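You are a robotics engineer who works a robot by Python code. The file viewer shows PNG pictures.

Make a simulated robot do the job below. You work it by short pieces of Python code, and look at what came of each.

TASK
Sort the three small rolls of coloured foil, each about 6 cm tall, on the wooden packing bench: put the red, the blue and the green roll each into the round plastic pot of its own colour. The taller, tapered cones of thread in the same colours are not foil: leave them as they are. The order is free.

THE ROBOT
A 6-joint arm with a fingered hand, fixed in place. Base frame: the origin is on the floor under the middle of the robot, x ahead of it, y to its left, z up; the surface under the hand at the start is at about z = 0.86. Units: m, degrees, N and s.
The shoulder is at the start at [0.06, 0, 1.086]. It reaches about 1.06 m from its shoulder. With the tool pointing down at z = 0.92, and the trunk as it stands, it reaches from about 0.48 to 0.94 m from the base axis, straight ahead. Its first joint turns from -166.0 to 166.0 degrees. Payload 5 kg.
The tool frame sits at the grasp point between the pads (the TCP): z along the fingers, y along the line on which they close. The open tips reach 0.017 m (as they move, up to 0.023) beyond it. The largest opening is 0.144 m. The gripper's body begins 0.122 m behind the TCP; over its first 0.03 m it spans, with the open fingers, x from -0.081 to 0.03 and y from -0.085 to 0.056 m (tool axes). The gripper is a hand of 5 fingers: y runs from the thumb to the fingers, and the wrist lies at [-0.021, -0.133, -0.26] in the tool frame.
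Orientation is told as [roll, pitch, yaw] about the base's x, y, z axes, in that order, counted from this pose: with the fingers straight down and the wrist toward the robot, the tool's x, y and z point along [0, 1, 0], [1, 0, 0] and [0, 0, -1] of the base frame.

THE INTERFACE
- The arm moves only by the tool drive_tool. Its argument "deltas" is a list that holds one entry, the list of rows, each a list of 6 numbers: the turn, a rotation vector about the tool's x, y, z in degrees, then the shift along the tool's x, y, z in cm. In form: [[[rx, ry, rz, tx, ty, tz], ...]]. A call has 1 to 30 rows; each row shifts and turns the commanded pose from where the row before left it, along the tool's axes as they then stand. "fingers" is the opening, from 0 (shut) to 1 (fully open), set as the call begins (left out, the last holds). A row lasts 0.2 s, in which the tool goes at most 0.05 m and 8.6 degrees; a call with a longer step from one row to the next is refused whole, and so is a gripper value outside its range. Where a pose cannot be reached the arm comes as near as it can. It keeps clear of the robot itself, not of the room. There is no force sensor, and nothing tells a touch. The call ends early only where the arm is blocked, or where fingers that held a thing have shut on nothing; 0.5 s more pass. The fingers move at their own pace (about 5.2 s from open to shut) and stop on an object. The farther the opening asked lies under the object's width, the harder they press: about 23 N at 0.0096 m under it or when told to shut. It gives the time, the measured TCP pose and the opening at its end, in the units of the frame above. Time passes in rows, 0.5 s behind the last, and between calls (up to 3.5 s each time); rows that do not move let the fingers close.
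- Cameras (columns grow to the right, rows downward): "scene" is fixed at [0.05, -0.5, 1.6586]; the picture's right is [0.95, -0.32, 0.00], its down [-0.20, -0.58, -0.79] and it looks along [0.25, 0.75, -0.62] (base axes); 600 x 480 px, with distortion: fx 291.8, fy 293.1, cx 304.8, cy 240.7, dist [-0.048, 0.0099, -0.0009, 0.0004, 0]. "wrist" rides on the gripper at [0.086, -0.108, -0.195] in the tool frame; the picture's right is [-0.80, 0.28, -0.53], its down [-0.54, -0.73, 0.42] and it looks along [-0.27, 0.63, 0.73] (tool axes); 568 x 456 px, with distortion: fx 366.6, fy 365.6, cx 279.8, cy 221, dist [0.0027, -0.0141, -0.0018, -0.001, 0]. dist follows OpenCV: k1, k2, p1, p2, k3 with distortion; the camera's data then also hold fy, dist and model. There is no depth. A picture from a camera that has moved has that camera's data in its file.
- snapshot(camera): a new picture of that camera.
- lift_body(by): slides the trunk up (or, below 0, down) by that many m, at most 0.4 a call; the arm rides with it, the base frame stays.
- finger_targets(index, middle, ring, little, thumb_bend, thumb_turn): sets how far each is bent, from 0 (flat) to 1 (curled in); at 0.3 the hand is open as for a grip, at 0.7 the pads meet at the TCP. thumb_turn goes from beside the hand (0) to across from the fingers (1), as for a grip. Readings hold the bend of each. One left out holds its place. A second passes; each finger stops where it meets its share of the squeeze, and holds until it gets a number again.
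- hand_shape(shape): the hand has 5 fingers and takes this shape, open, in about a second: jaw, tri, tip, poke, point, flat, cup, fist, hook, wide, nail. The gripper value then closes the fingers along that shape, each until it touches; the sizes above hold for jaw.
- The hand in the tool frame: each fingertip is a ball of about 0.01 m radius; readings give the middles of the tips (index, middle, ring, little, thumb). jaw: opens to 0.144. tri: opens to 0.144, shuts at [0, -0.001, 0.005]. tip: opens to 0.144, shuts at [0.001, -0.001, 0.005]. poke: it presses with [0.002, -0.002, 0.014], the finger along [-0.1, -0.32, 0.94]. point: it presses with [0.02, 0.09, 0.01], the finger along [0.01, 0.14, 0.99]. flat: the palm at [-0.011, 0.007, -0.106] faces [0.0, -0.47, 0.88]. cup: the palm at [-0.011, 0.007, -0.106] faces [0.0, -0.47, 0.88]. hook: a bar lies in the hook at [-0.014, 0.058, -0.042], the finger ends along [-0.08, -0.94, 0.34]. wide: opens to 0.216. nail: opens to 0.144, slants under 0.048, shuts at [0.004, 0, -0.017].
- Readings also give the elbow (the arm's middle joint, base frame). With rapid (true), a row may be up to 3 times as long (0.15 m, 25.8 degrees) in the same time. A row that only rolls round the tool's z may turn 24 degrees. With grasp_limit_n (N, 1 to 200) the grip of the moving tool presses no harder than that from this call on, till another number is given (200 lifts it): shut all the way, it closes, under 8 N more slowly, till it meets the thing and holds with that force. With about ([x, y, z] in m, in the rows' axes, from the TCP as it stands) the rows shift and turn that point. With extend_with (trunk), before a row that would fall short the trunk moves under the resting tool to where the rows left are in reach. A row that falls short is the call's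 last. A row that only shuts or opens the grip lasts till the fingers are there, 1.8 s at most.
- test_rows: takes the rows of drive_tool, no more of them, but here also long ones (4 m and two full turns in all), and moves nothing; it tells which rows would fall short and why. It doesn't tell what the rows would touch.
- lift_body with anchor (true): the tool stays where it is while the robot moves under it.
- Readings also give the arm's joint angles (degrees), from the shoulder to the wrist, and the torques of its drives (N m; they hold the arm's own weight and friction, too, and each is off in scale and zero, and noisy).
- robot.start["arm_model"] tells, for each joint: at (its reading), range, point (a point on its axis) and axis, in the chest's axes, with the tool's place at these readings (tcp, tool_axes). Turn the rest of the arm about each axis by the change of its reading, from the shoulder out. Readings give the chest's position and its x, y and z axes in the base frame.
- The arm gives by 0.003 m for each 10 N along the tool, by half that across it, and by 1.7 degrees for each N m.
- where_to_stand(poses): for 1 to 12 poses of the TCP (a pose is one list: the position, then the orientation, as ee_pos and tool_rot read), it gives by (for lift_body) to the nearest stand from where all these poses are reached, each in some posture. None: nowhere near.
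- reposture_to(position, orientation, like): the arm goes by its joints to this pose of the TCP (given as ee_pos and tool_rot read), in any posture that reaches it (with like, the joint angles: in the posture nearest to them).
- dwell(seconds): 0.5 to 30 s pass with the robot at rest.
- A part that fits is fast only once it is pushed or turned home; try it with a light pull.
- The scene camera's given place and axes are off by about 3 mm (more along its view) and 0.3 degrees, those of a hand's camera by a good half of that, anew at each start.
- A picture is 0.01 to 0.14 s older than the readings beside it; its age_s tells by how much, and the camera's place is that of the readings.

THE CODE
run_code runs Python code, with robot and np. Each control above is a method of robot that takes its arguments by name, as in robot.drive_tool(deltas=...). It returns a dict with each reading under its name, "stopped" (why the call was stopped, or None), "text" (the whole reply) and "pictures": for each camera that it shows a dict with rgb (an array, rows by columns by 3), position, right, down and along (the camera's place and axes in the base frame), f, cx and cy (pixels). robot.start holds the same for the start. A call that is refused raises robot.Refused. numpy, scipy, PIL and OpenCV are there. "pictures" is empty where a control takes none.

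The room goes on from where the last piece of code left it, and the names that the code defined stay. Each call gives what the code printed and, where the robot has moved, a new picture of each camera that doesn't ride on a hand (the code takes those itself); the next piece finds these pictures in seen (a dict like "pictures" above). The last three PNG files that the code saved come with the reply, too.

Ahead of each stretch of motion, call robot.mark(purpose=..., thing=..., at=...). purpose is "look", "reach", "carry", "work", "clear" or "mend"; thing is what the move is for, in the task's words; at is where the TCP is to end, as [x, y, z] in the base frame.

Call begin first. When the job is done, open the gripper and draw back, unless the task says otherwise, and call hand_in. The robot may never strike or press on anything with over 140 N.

Request:
begin()

```text
The code runs in /workdir/runs/start0.
t: 0.0
ee_pos: [0.4146, 0.3889, 1.1479]
tool_rot: [-0.1, 0.0, 0.0]
width: 0.1438
shape: jaw
bend: [0.3, 0.3, 0.3, 0.3, 0.3, 0.97]
fingertips: [[0.0091, 0.0812, 0.0058], [-0.0162, 0.0821, 0.006], [-0.0389, 0.0831, -0.0003], [-0.0611, 0.0804, -0.0268], [-0.0001, -0.0839, 0.0027]]
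joint angles: [-58.9, -3.5, 0.0, 103.3, -56.1, 75.1, 49.2]
joint torques: [0.17, -20.54, -0.69, -20.18, -2.18, -1.61, 0.51]
elbow: [0.067, 0.013, 1.4395]
trunk travel left (down, up): [-0.495, 0.095]
chest position: [-0.0001, 0.0014, 1.0846]
chest axes: [[1.0, 0.0, -0.0003], [0.0, 1.0, -0.0013], [0.0003, 0.0013, 1.0]]
at 0 s; pictures: scene
```

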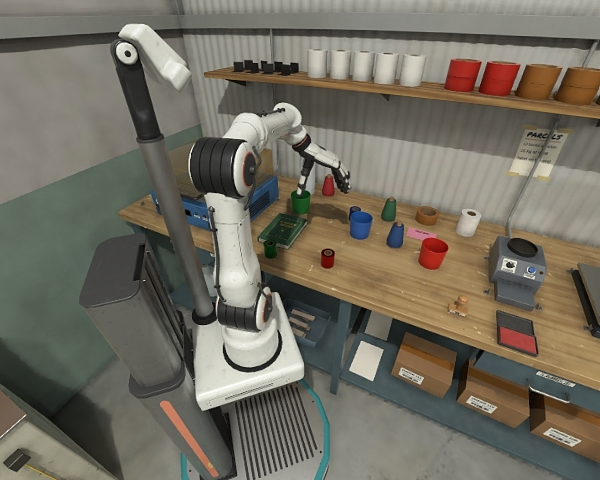

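```python
from PIL import Image
import cv2, json
print({k:v for k,v in robot.start.items() if k not in('pictures','text')})
s=robot.snapshot(camera='scene'); w=robot.snapshot(camera='wrist')
S0=s['pictures']['scene']; W0=w['pictures']['wrist']
print({k:v for k,v in S0.items() if k!='rgb'});print({k:v for k,v in W0.items() if k!='rgb'})
def crop(P,box,sc,name):
    im=Image.fromarray(np.asarray(P['rgb']).astype('uint8')).crop(box)
    im=im.resize((im.width*sc,im.height*sc),Image.BICUBIC); im.save(name)
crop(S0,(240,150,490,300),5,'a.png')
crop(W0,(0,0,568,456),2,'b.png')
```

```text
{'stopped': None, 't': 0.0, 'ee_pos': [0.4146, 0.3889, 1.1479], 'tool_rot': [-0.1, 0.0, 0.0], 'width': 0.1438, 'shape': 'jaw', 'bend': [0.3, 0.3, 0.3, 0.3, 0.3, 0.97], 'fingertips': [[0.0091, 0.0812, 0.0058], [-0.0162, 0.0821, 0.006], [-0.0389, 0.0831, -0.0003], [-0.0611, 0.0804, -0.0268], [-0.0001, -0.0839, 0.0027]], 'joint angles': [-58.9, -3.5, 0.0, 103.3, -56.1, 75.1, 49.2], 'joint torques': [0.17, -20.54, -0.69, -20.18, -2.18, -1.61, 0.51], 'elbow': [0.067, 0.013, 1.4395], 'trunk travel left (down, up)': [-0.495, 0.095], 'chest position': [-0.0001, 0.0014, 1.0846], 'chest axes': [[1.0, 0.0, -0.0003], [0.0, 1.0, -0.0013], [0.0003, 0.0013, 1.0]], 'arm_model': {'at': [-58.94, -3.46, 0.0, 103.3, -56.12, 75.13, 49.21], 'range': [[-164.0, 164.0], [-84.0, 118.0], [0.0, 0.0], [2.0, 147.0], [-164.0, 164.0], [-164.0, 164.0], [-172.0, 172.0]], 'point': [[0.0598, -0.0012, -0.1714], [0.0597, -0.0014, 0.0003], [0.0564, -0.007, 0.1062], [0.0688, 0.0133, 0.3557], [0.1389, 0.1298, 0.372], [0.2808, 0.3653, 0.3247], [0.3229, 0.3654, 0.2688]], 'axis': [[0.0003, 0.0013, -1.0], [-0.8566, 0.516, 0.0004], [0.0, 0.0, 0.0], [-0.8566, 0.516, 0.0004], [0.5085, 0.8442, -0.1696], [-0.2223, 0.567, -0.7931], [0.6021,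 0.0013, -0.7984]], 'slides': [False, False, False, False, False, False, False], 'tcp': [0.4142, 0.3871, 0.0646], 'tool_axes': [[0.0, 1.0, 0.0016], [1.0, 0.0, 0.0003], [0.0003, 0.0016, -1.0]]}}
{'position': array([ 0.05  , -0.5   ,  1.6586]), 'right': array([ 0.9462, -0.3234,  0.    ]), 'down': array([-0.1991, -0.5824, -0.7881]), 'along': array([ 0.2549,  0.7458, -0.6155]), 'f': 291.8, 'cx': 304.8, 'cy': 240.7, 'fy': 293.1, 'dist': array([-0.048 ,  0.0099, -0.0009,  0.0004,  0.    ]), 'model': 'radial', 'age_s': 0.106}
{'position': array([0.306 , 0.4768, 1.3421]), 'right': array([ 0.2842, -0.7953,  0.5355]), 'down': array([-0.7258, -0.5435, -0.4219]), 'along': array([ 0.6265, -0.2687, -0.7316]), 'f': 366.6, 'cx': 279.8, 'cy': 221.0, 'fy': 365.6, 'dist': array([ 0.0027, -0.0141, -0.0018, -0.001 ,  0.    ]), 'model': 'radial', 'age_s': 0.022}
at 0 s; pictures: a.png, b.png
```

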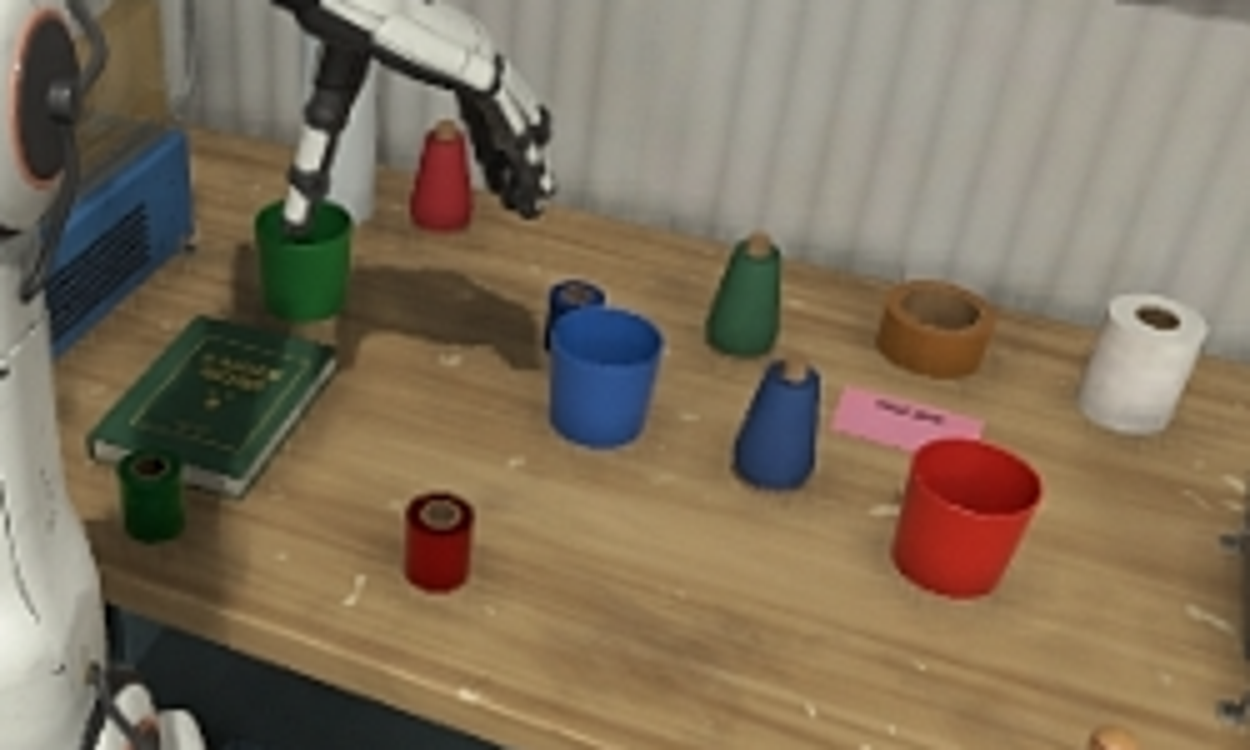

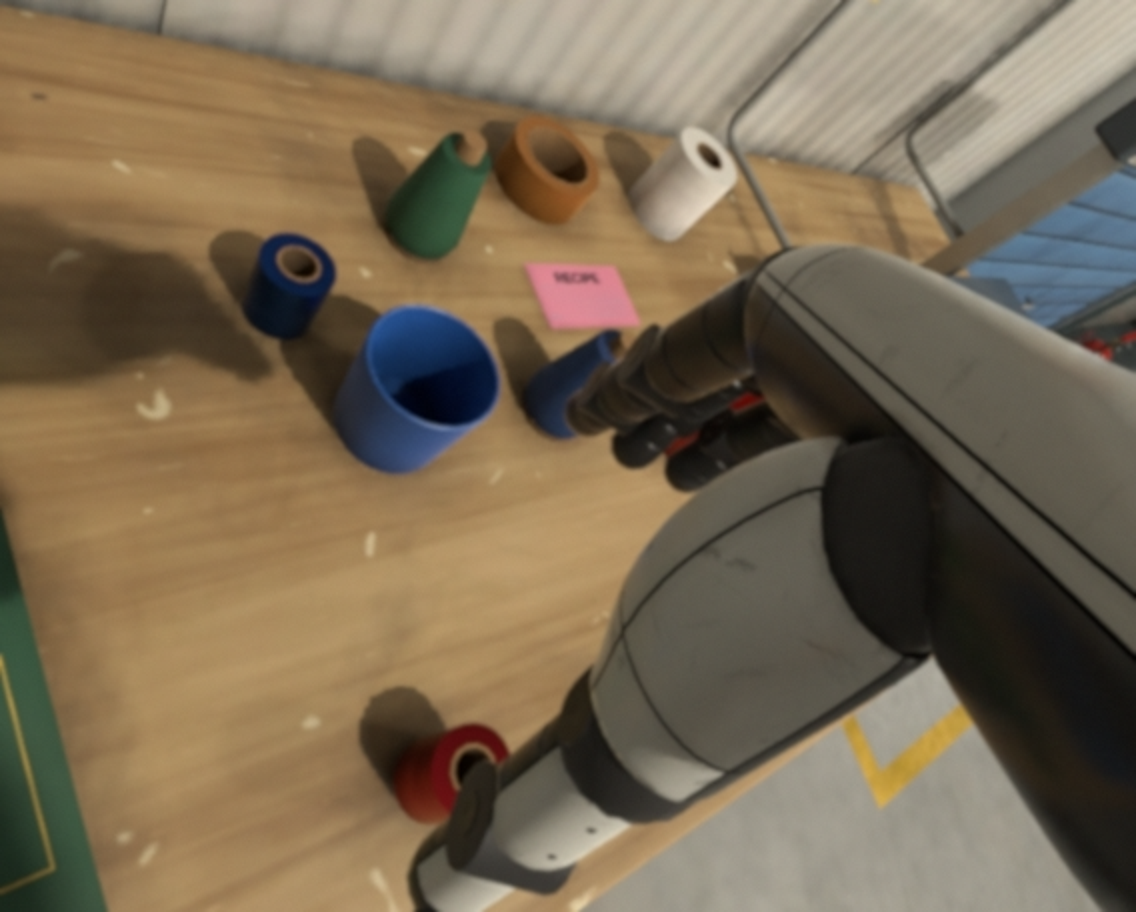

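```python
from scipy.spatial.transform import Rotation as Rot
from scipy.optimize import least_squares
def KD(P): return np.array([[P['f'],0,P['cx']],[0,P['fy'],P['cy']],[0,0,1.]]),np.array(P['dist'],float)
def RC(P):
    M=np.array([P['right'],P['down'],P['along']],float); u,_,vt=np.linalg.svd(M); return u@vt
def ray(P,uv):
    K,D=KD(P); n=cv2.undistortPoints(np.array([[uv]],float),K,D)[0,0]
    d=RC(P).T@np.array([n[0],n[1],1]); return np.array(P['position']),d/np.linalg.norm(d)
def onz(P,uv,z):
    o,d=ray(P,uv); return o+d*(z-o[2])/d[2]
def proj(P,X):
    K,D=KD(P); X=np.atleast_2d(X).astype(float); c=(X-P['position'])@RC(P).T
    return cv2.projectPoints(c,np.zeros(3),np.zeros(3),K,D)[0][:,0]
def tri(obs):
    A=np.zeros((3,3));b=np.zeros(3);rs=[ray(P,uv) for P,uv in obs]
    for o,d in rs:
        M=np.eye(3)-np.outer(d,d);A+=M;b+=M@o
    X=np.linalg.solve(A,b); return X.round(4),[round(float(np.linalg.norm(np.cross(X-o,d))),4) for o,d in rs]
sa=lambda u,v:(240+(u+.5)/5-.5,150+(v+.5)/5-.5)
wb=lambda u,v:((u+.5)/2-.5,(v+.5)/2-.5)
for n,a,b in [('blue roll top',(576,293),(298,263)),('blue pot rim',(607,334),(432,367)),('green cone top',(759,239),(473,143)),('white roll',(1157,317),(709,155)),('red roll',(440,513),(472,765)),('tape',(940,305),(558,151)),('pink corner',(843,387),(526,264)),('pink c2',(833,429),(551,328))]:
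    print(n,tri([(S0,sa(*a)),(W0,wb(*b))]))
crop(S0,(255,225,345,280),12,'a.png')
crop(S0,(280,170,380,245),12,'b.png')
crop(S0,(375,190,475,275),12,'c.png')
```

```text
blue roll top (array([0.6634, 0.5522, 0.9235]), [0.0013, 0.0013])
blue pot rim (array([0.6325, 0.4398, 0.9516]), [0.0007, 0.0007])
green cone top (array([0.8238, 0.5044, 0.9787]), [0.0008, 0.0008])
white roll (array([1.1131, 0.2958, 0.9601]), [0.001, 0.001])
red roll (array([0.4204, 0.2992, 0.9185]), [0.0026, 0.0026])
tape (array([1.0004, 0.4382, 0.911 ]), [0.0017, 0.0017])
pink corner (array([0.8783, 0.4044, 0.8654]), [0.0026, 0.0026])
pink c2 (array([0.8311, 0.3527, 0.8621]), [0.0006, 0.0006])
at 0 s; pictures: a.png, b.png, c.png
```

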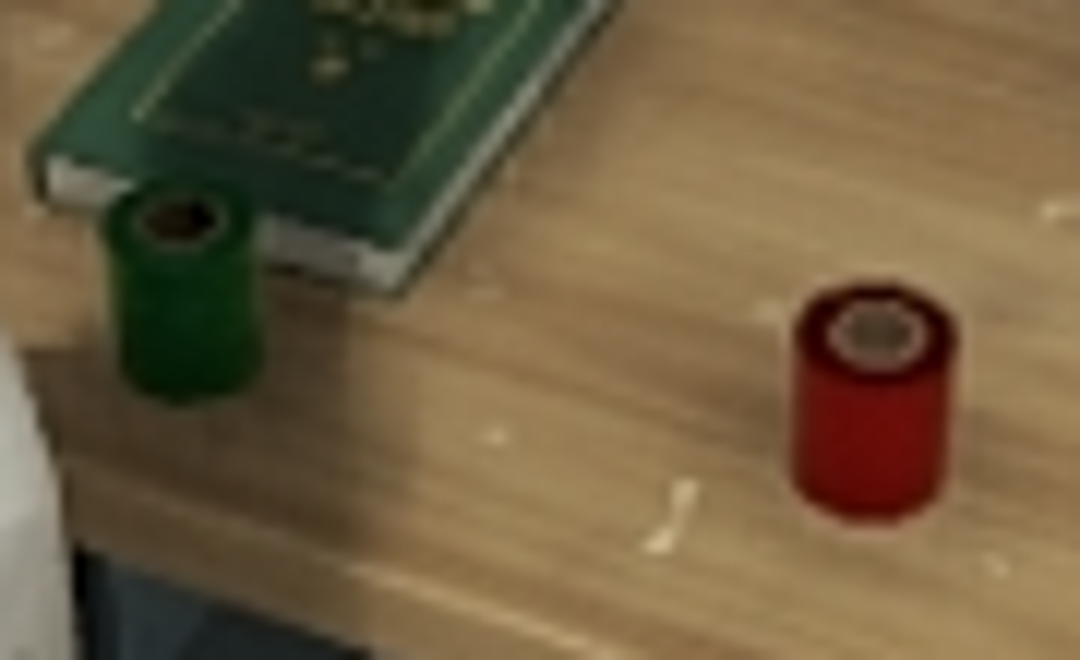

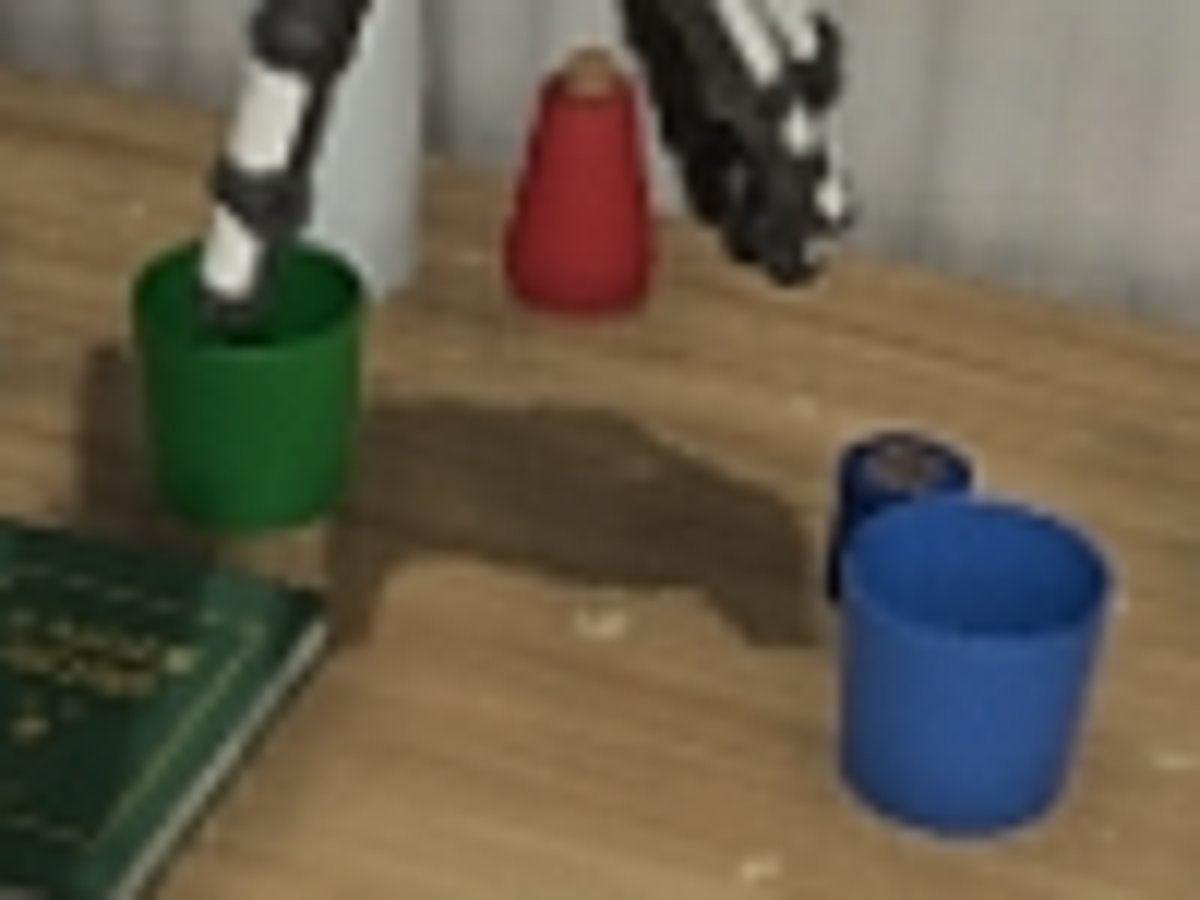

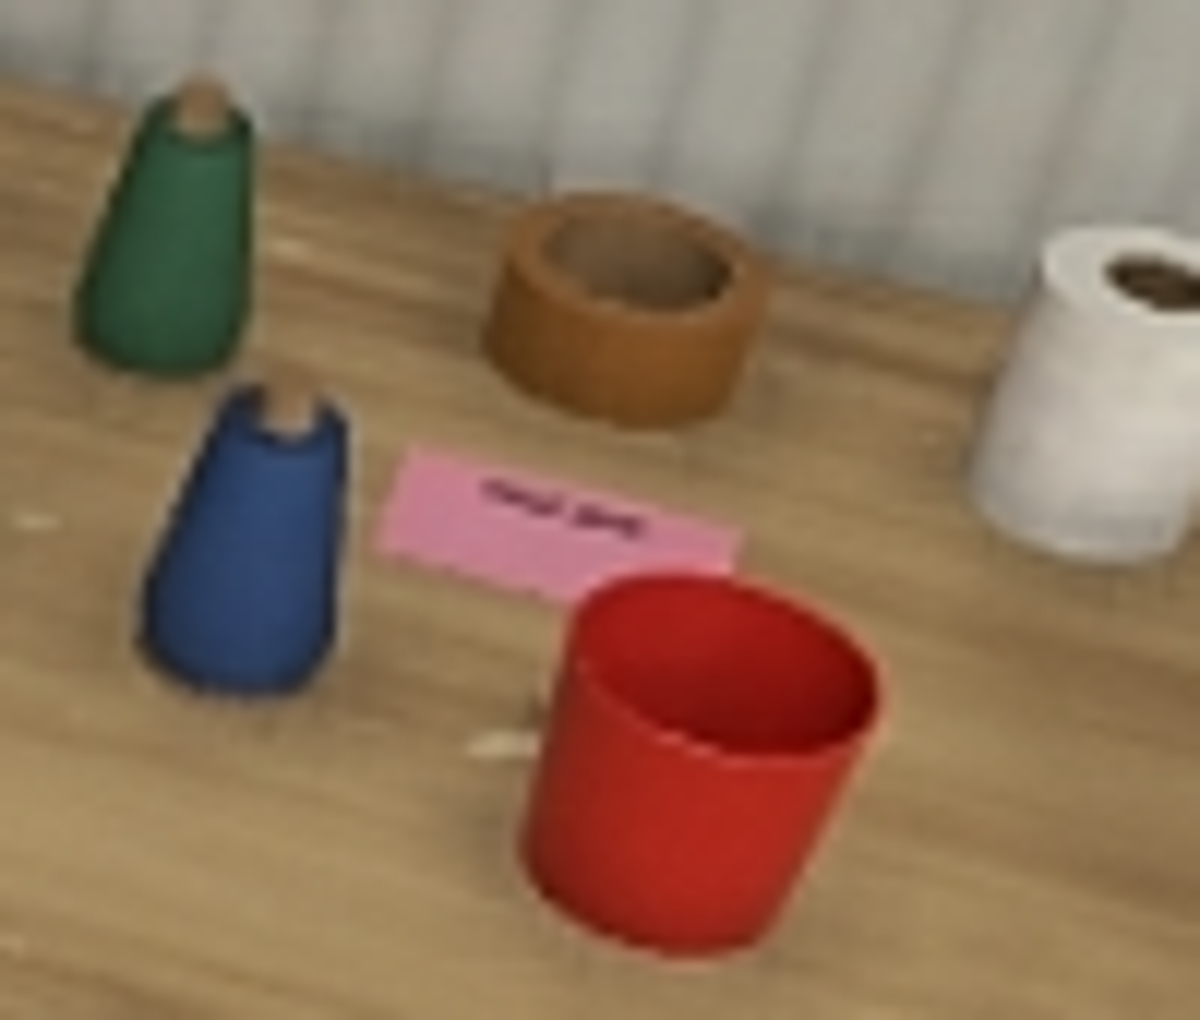

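```python
def cr(x0,y0,sc): return lambda u,v:(x0+(u+.5)/sc-.5,y0+(v+.5)/sc-.5)
A=cr(255,225,12);B=cr(280,170,12);C=cr(375,190,12)
def circ(P,f,pts,z):
    X=np.array([onz(P,f(*p),z)[:2] for p in pts])
    r=least_squares(lambda q:np.linalg.norm(X-q[:2],axis=1)-q[2],[*X.mean(0),.03]);return r.x.round(4),np.abs(r.fun).max().round(4)
print('red roll',circ(S0,A,[(792,335),(875,282),(960,338),(875,385)],.922),circ(S0,A,[(790,475),(868,524),(948,480),(820,512),(920,511)],.862))
print('green roll',onz(S0,A(182,218),.922),circ(S0,A,[(103,220),(180,173),(258,218)],.922),circ(S0,A,[(117,362),(188,404),(263,358),(145,394),(235,392)],.862))
print('blue roll',onz(S0,B(903,464),.922),circ(W0,wb,[(260,256),(288,234),(320,244),(336,272),(308,294),(275,283)],.922))
print('green pot',circ(S0,B,[(131,297),(190,242),(310,242),(368,295),(250,353)],.952),circ(S0,B,[(155,485),(250,535),(348,485),(195,524),(310,522)],.862))
print('blue pot',circ(S0,B,[(843,558),(965,494),(1113,578),(985,640),(890,618),(1070,525)],.952),circ(S0,B,[(840,762),(955,835),(1068,778),(885,815),(1025,820)],.862))
print('blue pot w',circ(W0,wb,[(366,350),(385,315),(418,305),(470,326),(499,382),(485,417),(450,429),(395,405)],.952))
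print('red pot',circ(S0,C,[(568,640),(680,572),(800,603),(884,695),(775,764),(640,725)],.952),circ(S0,C,[(520,845),(570,915),(680,957),(765,925)],.862))
print('blue cone',circ(S0,C,[(137,630),(175,682),(245,700),(315,680),(337,640)],.862))
print('green cone',circ(S0,C,[(73,320),(110,365),(170,380),(240,345)],.862))
print('red cone',circ(S0,B,[(505,275),(530,308),(585,320),(650,285)],.862))
print('grey thing',onz(S0,B(385,297),.862),onz(S0,B(420,260),.862))
print('book',[onz(S0,p,.862).round(3) for p in (A(45,208),A(400,297),B(328,650))],onz(S0,A(405,250),.89))
print('edge',onz(S0,A(70,460),.862),onz(S0,A(620,655),.862))
print('machine',onz(S0,sa(192,250),.862),onz(S0,sa(55,360),.862))
crop(S0,(100,20,400,320),4,'a.png')
crop(S0,(300,20,600,320),4,'b.png')
```

```text
red roll (array([0.4154, 0.2946, 0.0266]), np.float64(0.0008)) (array([0.4158, 0.295 , 0.0268]), np.float64(0.0006))
green roll [0.21565103 0.42616272 0.922     ] (array([0.2148, 0.4251, 0.0263]), np.float64(0.0)) (array([0.2142, 0.4256, 0.0255]), np.float64(0.0006))
blue roll [0.66291593 0.55314406 0.922     ] (array([0.6664, 0.5519, 0.0259]), np.float64(0.0008))
green pot (array([0.443 , 0.7184, 0.0495]), np.float64(0.0006)) (array([0.4423, 0.7162, 0.0412]), np.float64(0.0008))
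blue pot (array([0.6316, 0.4381, 0.0489]), np.float64(0.0009)) (array([0.6326, 0.4372, 0.0432]), np.float64(0.0018))
blue pot w (array([0.635 , 0.438 , 0.0486]), np.float64(0.0008))
red pot (array([0.8137, 0.1667, 0.0492]), np.float64(0.0004)) (array([0.8127, 0.1678, 0.0417]), np.float64(0.0012))
blue cone (array([0.7482, 0.3245, 0.0364]), np.float64(0.0021))
green cone (array([0.8289, 0.5098, 0.034 ]), np.float64(0.0003))
red cone (array([0.6407, 0.8319, 0.034 ]), np.float64(0.0008))
grey thing [0.55104258 0.84846281 0.862     ] [0.5787959  0.87652326 0.862     ]
book [array([0.183, 0.524, 0.862]), array([0.292, 0.432, 0.862]), array([0.432, 0.587, 0.862])] [0.2925091  0.42366035 0.89      ]
edge [0.16265568 0.38591309 0.862     ] [0.30853243 0.2399008  0.862     ]
machine [0.35896868 0.85261829 0.862     ] [0.1796146  0.69189459 0.862     ]
at 0 s; pictures: a.png, b.png
```

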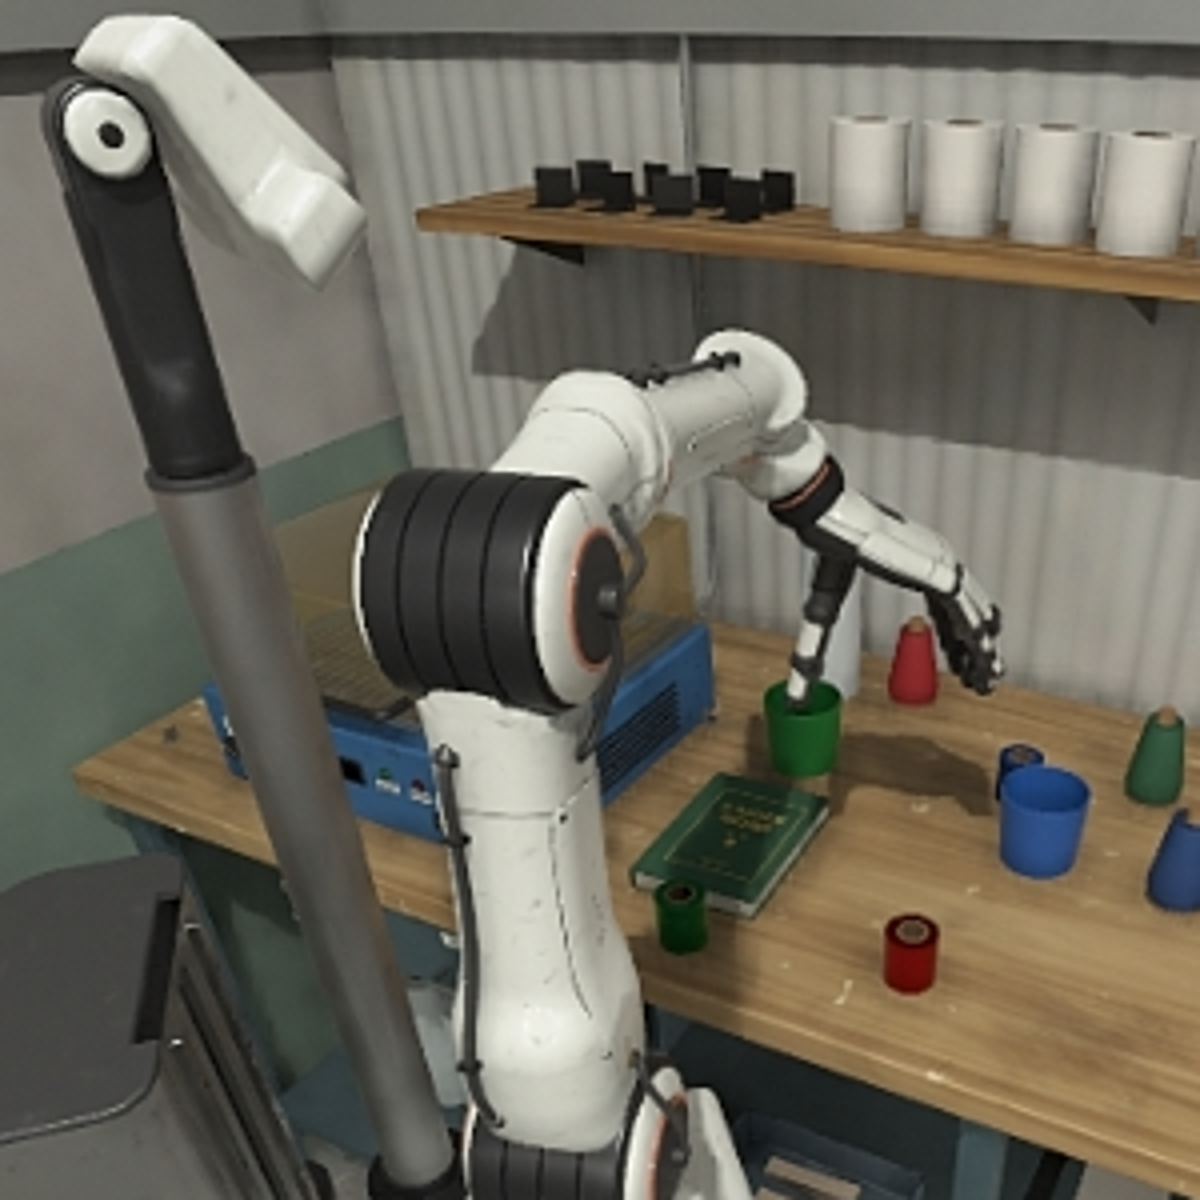

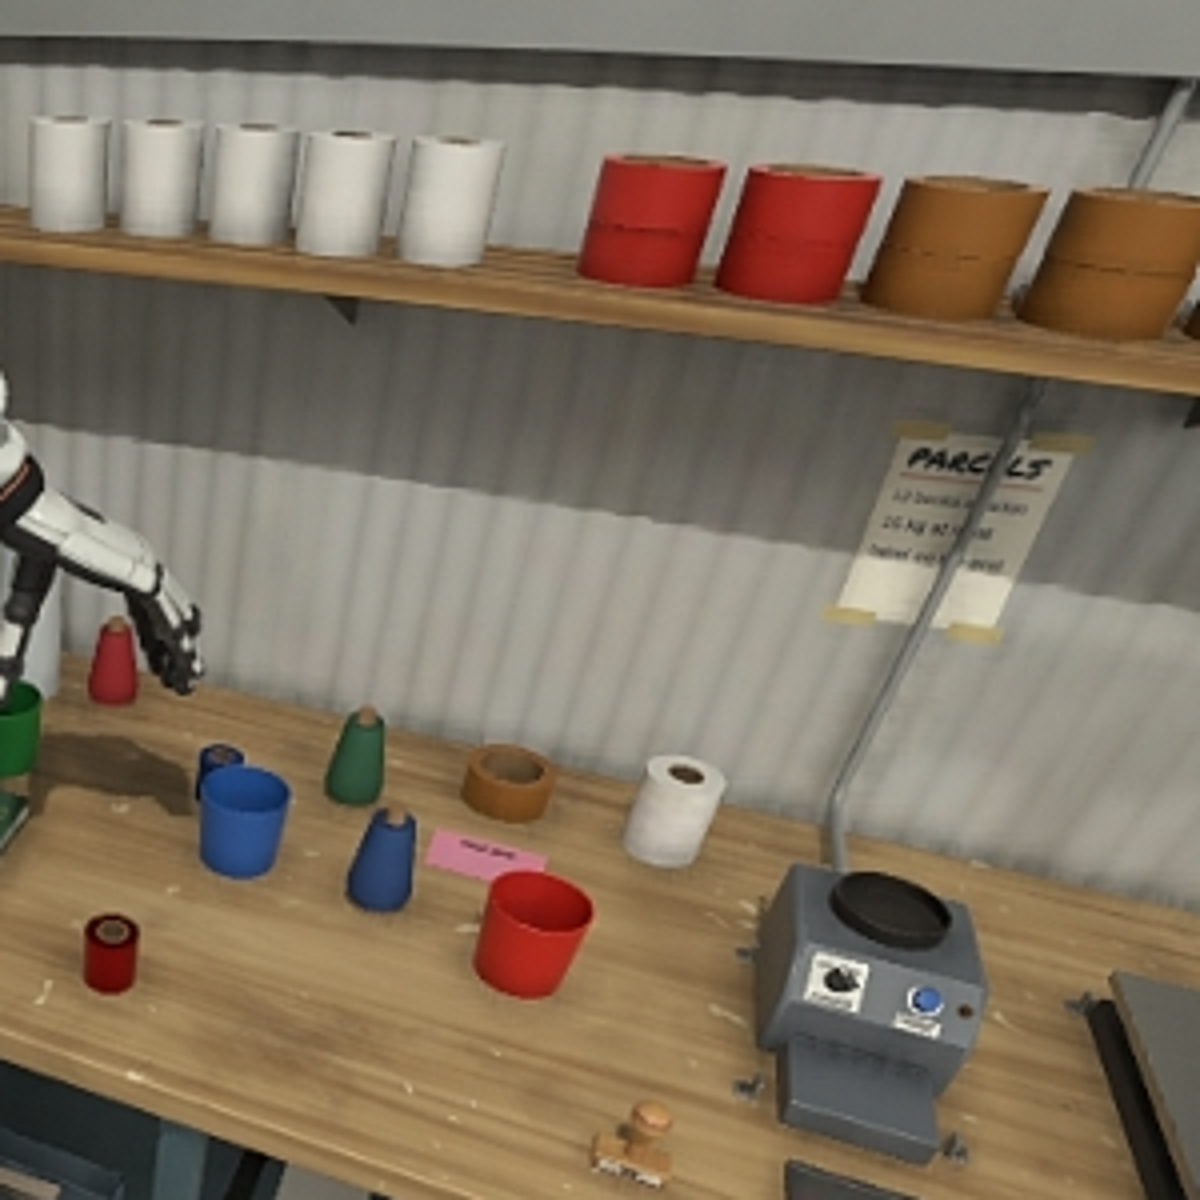

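```python
R0=np.array([[0,1,0],[1,0,0],[0,0,-1.]]).T
def Rof(rpy): return Rot.from_euler('xyz',rpy,degrees=True).as_matrix()@R0
def rows_from(poses,p,R):
    rows=[]
    for q,Q in poses:
        rows.append([*Rot.from_matrix(R.T@Q).as_rotvec(degrees=True),*(100*R.T@(q-p))]); p,R=q,Q
    return [[float(x) for x in r] for r in rows]
cmd_p=np.array(robot.start['ee_pos']); cmd_rpy=np.array(robot.start['tool_rot'],float)
route=[([.215,.425,1.0],55),([.215,.425,.912],55),([.215,.425,1.03],55),([.443,.718,1.03],55),([.443,.718,.965],55),([.443,.718,1.02],55),
([.665,.552,1.0],25),([.665,.552,.912],25),([.665,.552,1.03],25),([.633,.438,1.03],25),([.633,.438,.965],25),([.633,.438,1.02],25),
([.416,.295,1.0],25),([.416,.295,.912],25),([.416,.295,1.03],25),([.814,.167,1.03],15),([.814,.167,.965],15)]
t=robot.test_rows(deltas=[rows_from([(np.array(p),Rof([0,0,y])) for p,y in route],cmd_p,Rof(cmd_rpy))]);print(t['text'])
print(robot.where_to_stand(poses=[[*p,0,0,y] for p,y in route if p[2]<.99])['text'])
n=np.array([.7071,.7071,0]); D=cr(300,20,4)
for uv in [(200,690),(600,775),(1100,890)]: print('wall',onz(S0,D(*uv),.862)@n)
for z in (1.3,1.35,1.4,1.45): print(z,[round(onz(S0,D(*uv),z)@n,3) for uv in [(0,262),(600,320),(1190,393)]])
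o,d=ray(S0,D(355,322)); print('bracket',o+d*(1.1-o@n)/(d@n))
```

```text
every row is in reach
fingertips at the last pose, as now bent (base frame): [[0.89, 0.197, 0.961], [0.897, 0.173, 0.96], [0.904, 0.151, 0.966], [0.907, 0.129, 0.992], [0.734, 0.146, 0.963]]
by: 0.0
wall 1.1069851874786396
wall 1.1246332382398816
wall 1.1283233197940112
1.3 [np.float64(1.54), np.float64(1.566), np.float64(1.547)]
1.35 [np.float64(1.281), np.float64(1.303), np.float64(1.287)]
1.4 [np.float64(1.022), np.float64(1.04), np.float64(1.027)]
1.45 [np.float64(0.763), np.float64(0.778), np.float64(0.767)]
bracket [0.85449349 0.70115634 1.35966377]
at 0 s; pictures: scene
```

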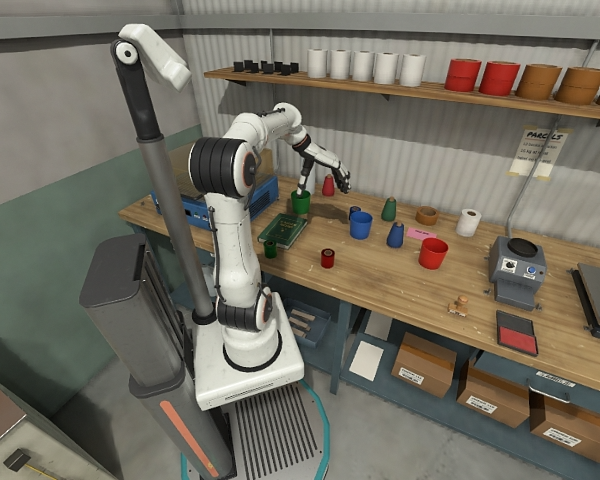

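```python
robot.mark(purpose='reach',thing='green roll of foil',at=[.215,.425,.913])
r=robot.hand_shape(shape='tri');print(r['text'])
W=robot.snapshot(camera='wrist')['pictures']['wrist'];crop(W,(0,0,568,456),2,'b.png')
S=robot.snapshot(camera='scene')['pictures']['scene'];crop(S,(270,120,380,220),9,'a.png')
```

```text
t: 0.9
ee_pos: [0.4145, 0.3891, 1.1483]
tool_rot: [-0.1, 0.0, -0.1]
width: 0.1437
shape: tri
bend: [0.3, 0.3, 0.94, 0.93, 0.31, 0.97]
fingertips: [[0.0127, 0.0808, 0.0051], [-0.0128, 0.082, 0.0072], [-0.0369, -0.0105, -0.0756], [-0.0512, -0.013, -0.0809], [-0.0001, -0.0839, 0.0027]]
joint angles: [-59.0, -3.4, 0.0, 103.1, -56.2, 75.4, 49.1]
joint torques: [0.1, -20.41, -0.73, -20.32, -2.14, -1.64, 0.5]
elbow: [0.0707, 0.0166, 1.4406]
trunk travel left (down, up): [-0.495, 0.095]
chest position: [-0.0002, 0.0014, 1.0846]
chest axes: [[1.0, 0.0, -0.0002], [0.0, 1.0, -0.0013], [0.0002, 0.0013, 1.0]]
at 1 s; pictures: scene, b.png, a.png
```

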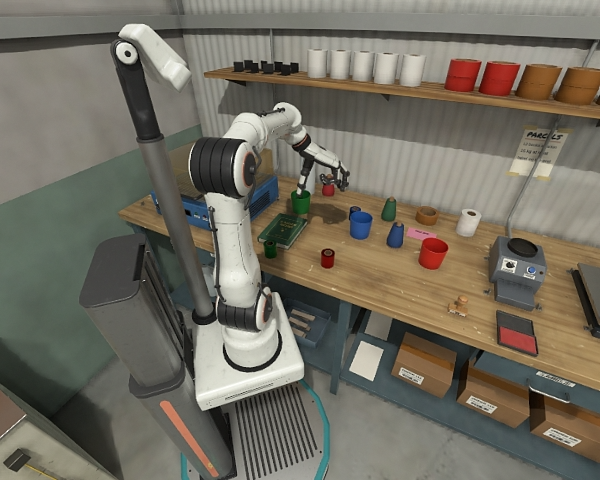

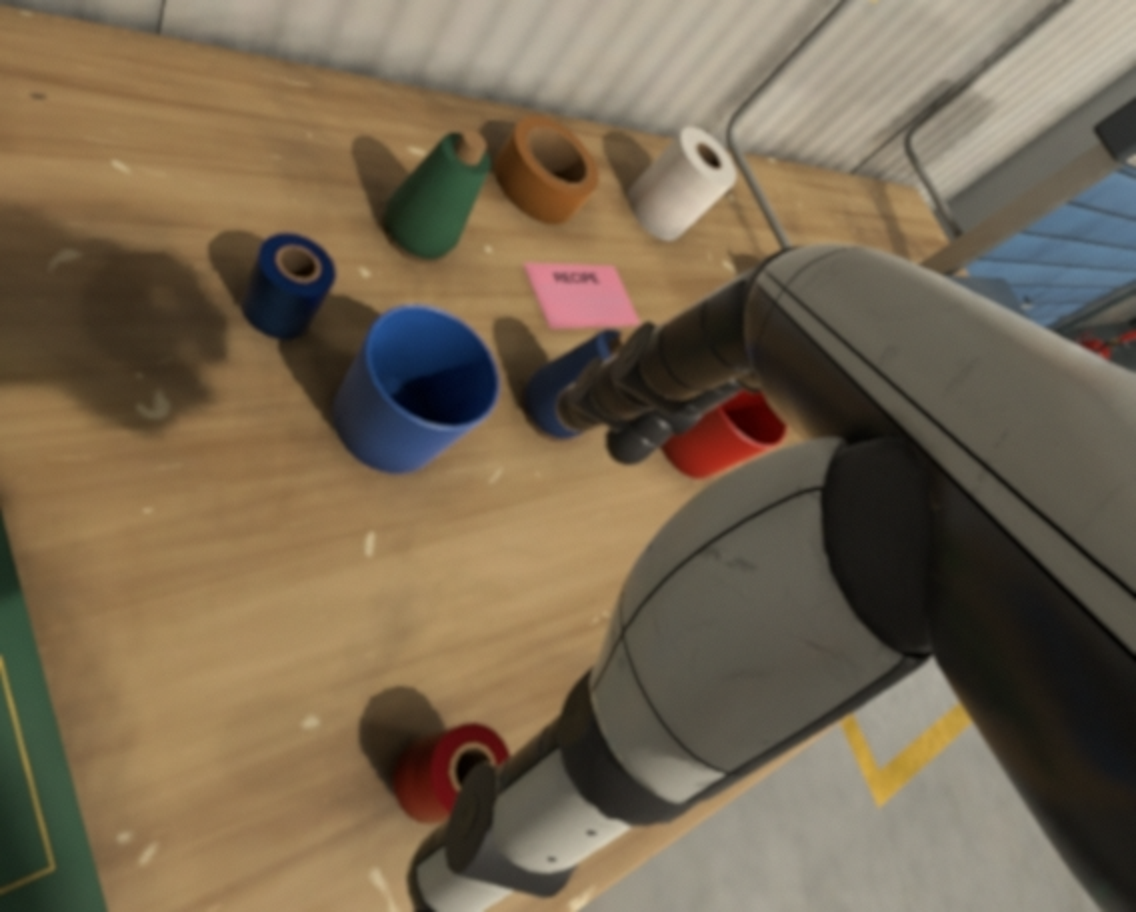

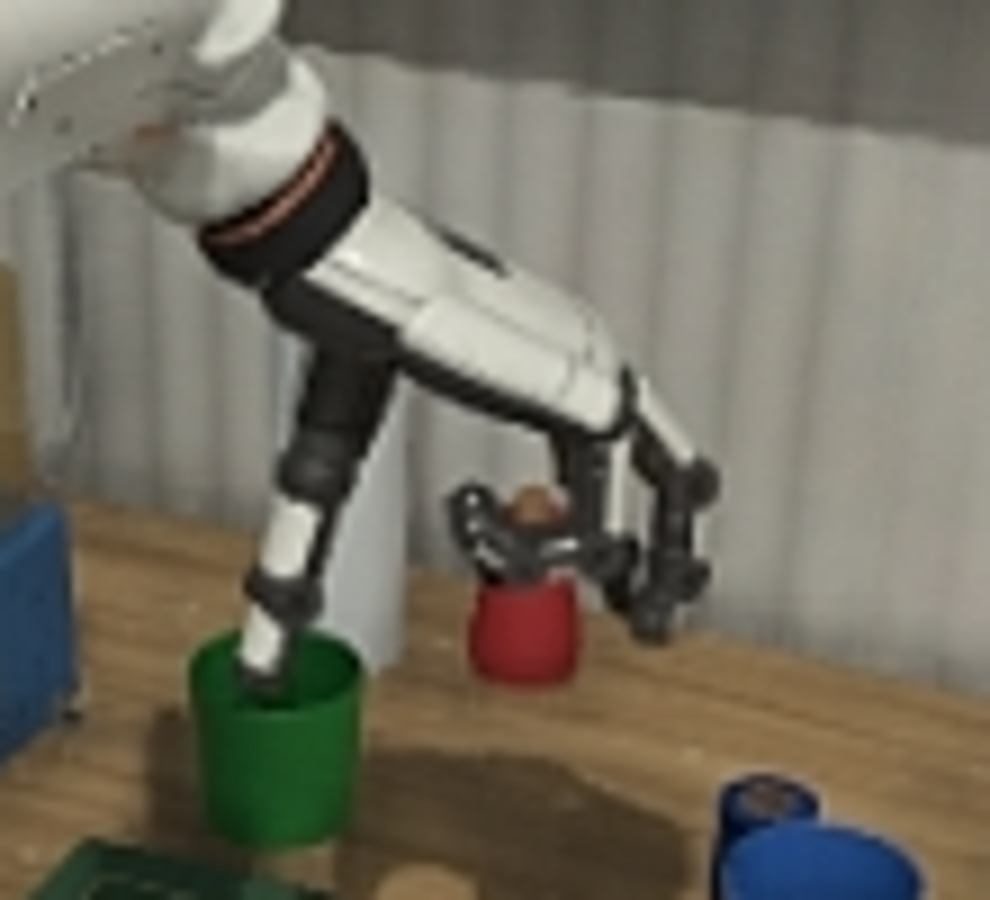

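```python
from scipy.special import comb
def bez(ctrl,N=400):
    ctrl=np.array(ctrl,float);n=len(ctrl)-1;t=np.linspace(0,1,N)[:,None]
    return sum(comb(n,i)*t**i*(1-t)**(n-i)*ctrl[i] for i in range(n+1))
def rounded(pts,rad):
    pts=[np.array(p,float) for p in pts];out=[pts[0][None]];last=pts[0]
    for i in range(1,len(pts)-1):
        a,b,c=pts[i-1:i+2];la,lc=np.linalg.norm(a-b),np.linalg.norm(c-b)
        ri,ro=rad[i-1]
        s=b+(a-b)/la*min(ri,la if i==1 else la/2);e=b+(c-b)/lc*min(ro,lc if i==len(pts)-2 else lc/2)
        out+=[bez([last,s],50),bez([s,b,e],100)];last=e
    out.append(bez([last,pts[-1]],50));return np.vstack(out)
def plan(curve,rpy,step=.04,ang=7,nmin=3,turn=(0,1)):
    s=np.r_[0,np.cumsum(np.linalg.norm(np.diff(curve,axis=0),axis=1))];L=s[-1];rpy=np.array(rpy,float)
    for N in range(nmin,31):
        k=np.arange(N)+.5;v=np.minimum(1,np.minimum(k/2.5,(N-k)/3.5));u=np.cumsum(v)/v.sum()
        w=np.clip((u-turn[0])/(turn[1]-turn[0]),0,1)
        poses=[(np.array([np.interp(x*L,s,curve[:,j]) for j in range(3)]),Rof(cmd_rpy+(rpy-cmd_rpy)*y)) for x,y in zip(u,w)]
        rows=rows_from(poses,cmd_p,Rof(cmd_rpy));a=np.array(rows)
        if np.linalg.norm(a[:,3:],axis=1).max()<=step*100 and np.linalg.norm(a[:,:3],axis=1).max()<=ang: return rows,poses
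    raise Exception('too long')
def show(r):
    print({k:r.get(k) for k in('stopped','t','ee_pos','tool_rot','width','bend','fingertips','joint angles')})
def go(curve,rpy,fingers=None,pk={},**kw):
    global cmd_p,cmd_rpy,last
    rows,poses=plan(curve,rpy,**pk)
    t=robot.test_rows(deltas=[rows])['text']
    if 'every row is in reach' not in t: raise Exception(t)
    if fingers is not None: kw['fingers']=fingers
    r=robot.drive_tool(deltas=[rows],**kw);last=r;show(r)
    if r['stopped']:
        cmd_p=np.array(r['ee_pos']);cmd_rpy=np.array(r['tool_rot'],float);raise Exception(r['text'])
    cmd_p=curve[-1].copy();cmd_rpy=np.array(rpy,float);return r
def snaps():
    global W,S
    W=robot.snapshot(camera='wrist')['pictures']['wrist'];S=robot.snapshot(camera='scene')['pictures']['scene']
def overlay(P,circles,box,sc,name):
    im=np.array(Image.fromarray(np.asarray(P['rgb']).astype('uint8')).crop(box).resize(((box[2]-box[0])*sc,(box[3]-box[1])*sc),Image.BICUBIC))
    for x,y,z,rr in circles:
        a=np.linspace(0,2*np.pi,48,endpoint=False);uv=proj(P,np.c_[x+rr*np.cos(a),y+rr*np.sin(a),np.full(48,z)])
        for u,v in (uv-box[:2]+.5)*sc-.5: cv2.circle(im,(int(round(u)),int(round(v))),1,(255,255,0),-1)
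    Image.fromarray(im).save(name)
G=np.array([.215,.4255])
r=go(bez([cmd_p,[.30,.44,1.13],[*G,1.08],[*G,.975]]),[0,0,55],fingers=.58)
snaps();overlay(W,[(*G,.922,.026),(*G,.862,.026),(.443,.718,.952,.049)],(0,0,568,456),2,'b.png')
```

```text
{'stopped': None, 't': 4.2, 'ee_pos': [0.2157, 0.4238, 0.9768], 'tool_rot': [-0.2, -0.2, 55.0], 'width': 0.0831, 'bend': [0.47, 0.47, 0.95, 0.96, 0.47, 1.0], 'fingertips': [[0.0118, 0.0526, 0.0065], [-0.0134, 0.0512, 0.0063], [-0.0353, -0.0098, -0.0777], [-0.0521, -0.0118, -0.0878], [0.0003, -0.0526, 0.0035]], 'joint angles': [-72.5, -13.1, 0.0, 138.0, -36.0, 25.3, 35.4]}
at 4 s; pictures: scene, b.png
```

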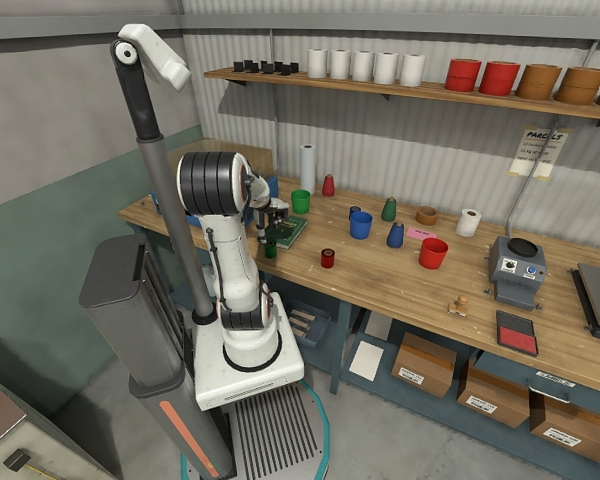

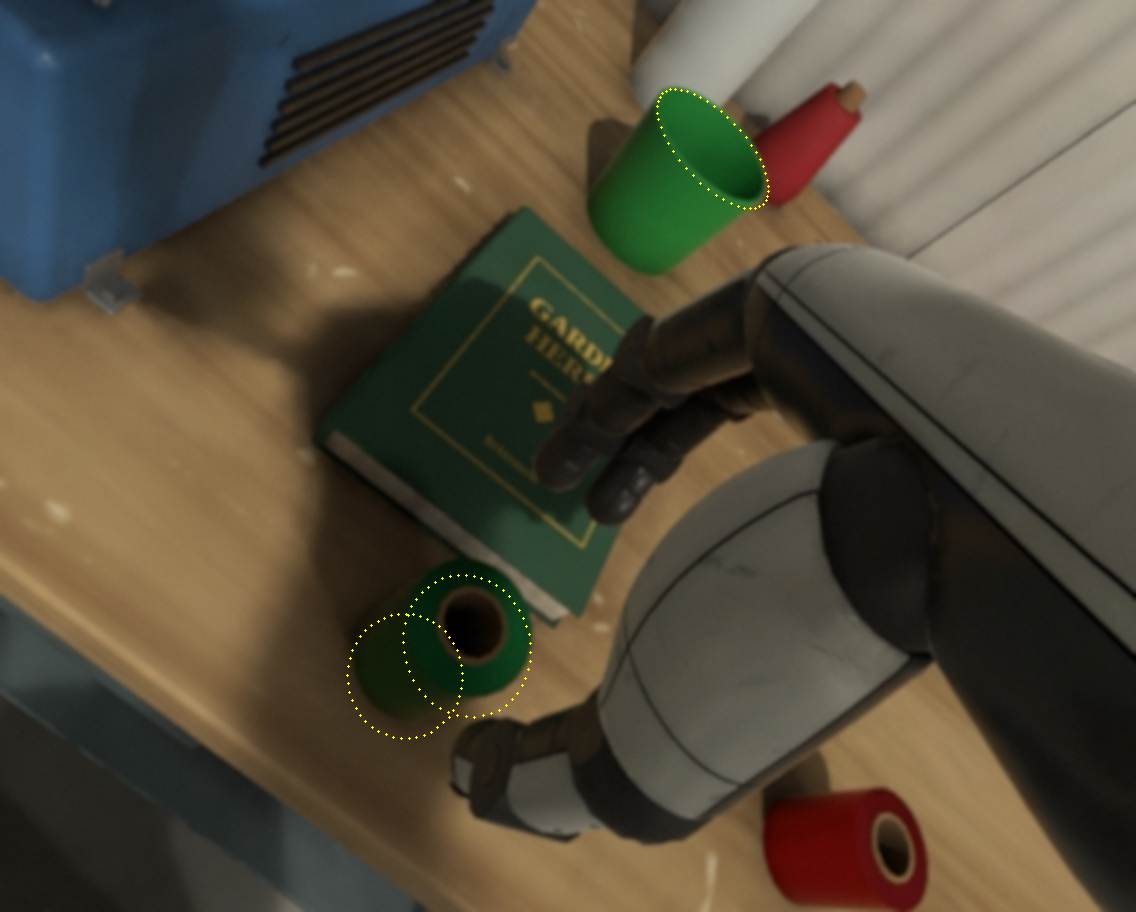

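```python
W1,S1=W,S
print(tri([(S0,A(182,218)),(W1,wb(472,625))]),tri([(S0,A(877,334)),(W1,wb(893,847))]),tri([(W0,wb(473,768)),(W1,wb(893,847))]))
for z in(.916,.919,.922): print(z,onz(W1,wb(472,625),z),onz(W1,wb(893,847),z),circ(W1,wb,[(535,632),(520,675),(478,697),(440,682)],z))
def gam(P,g=.6):
    Q=dict(P);Q['rgb']=(255*(np.asarray(P['rgb'])/255.)**g).astype('uint8');return Q
crop(gam(W1),(160,260,290,380),8,'a.png');crop(gam(W1),(280,30,410,150),8,'b.png');crop(gam(W1),(360,376,490,456),8,'c.png')
```

```text
(array([0.2178, 0.4321, 0.9182]), [0.0014, 0.0014]) (array([0.4196, 0.3012, 0.9171]), [0.0017, 0.0017]) (array([0.4214, 0.2997, 0.9187]), [0.0022, 0.0022])
0.916 [0.22050981 0.43296314 0.916     ] [0.42375861 0.30106357 0.916     ] (array([0.222 , 0.433 , 0.0266]), np.float64(0.0003))
0.919 [0.21887107 0.43242566 0.919     ] [0.4197117  0.30208888 0.919     ] (array([0.2204, 0.4325, 0.0263]), np.float64(0.0003))
0.922 [0.21723233 0.43188819 0.922     ] [0.4156648 0.3031142 0.922    ] (array([0.2187, 0.4319, 0.0259]), np.float64(0.0003))
at 4 s; pictures: a.png, b.png, c.png
```

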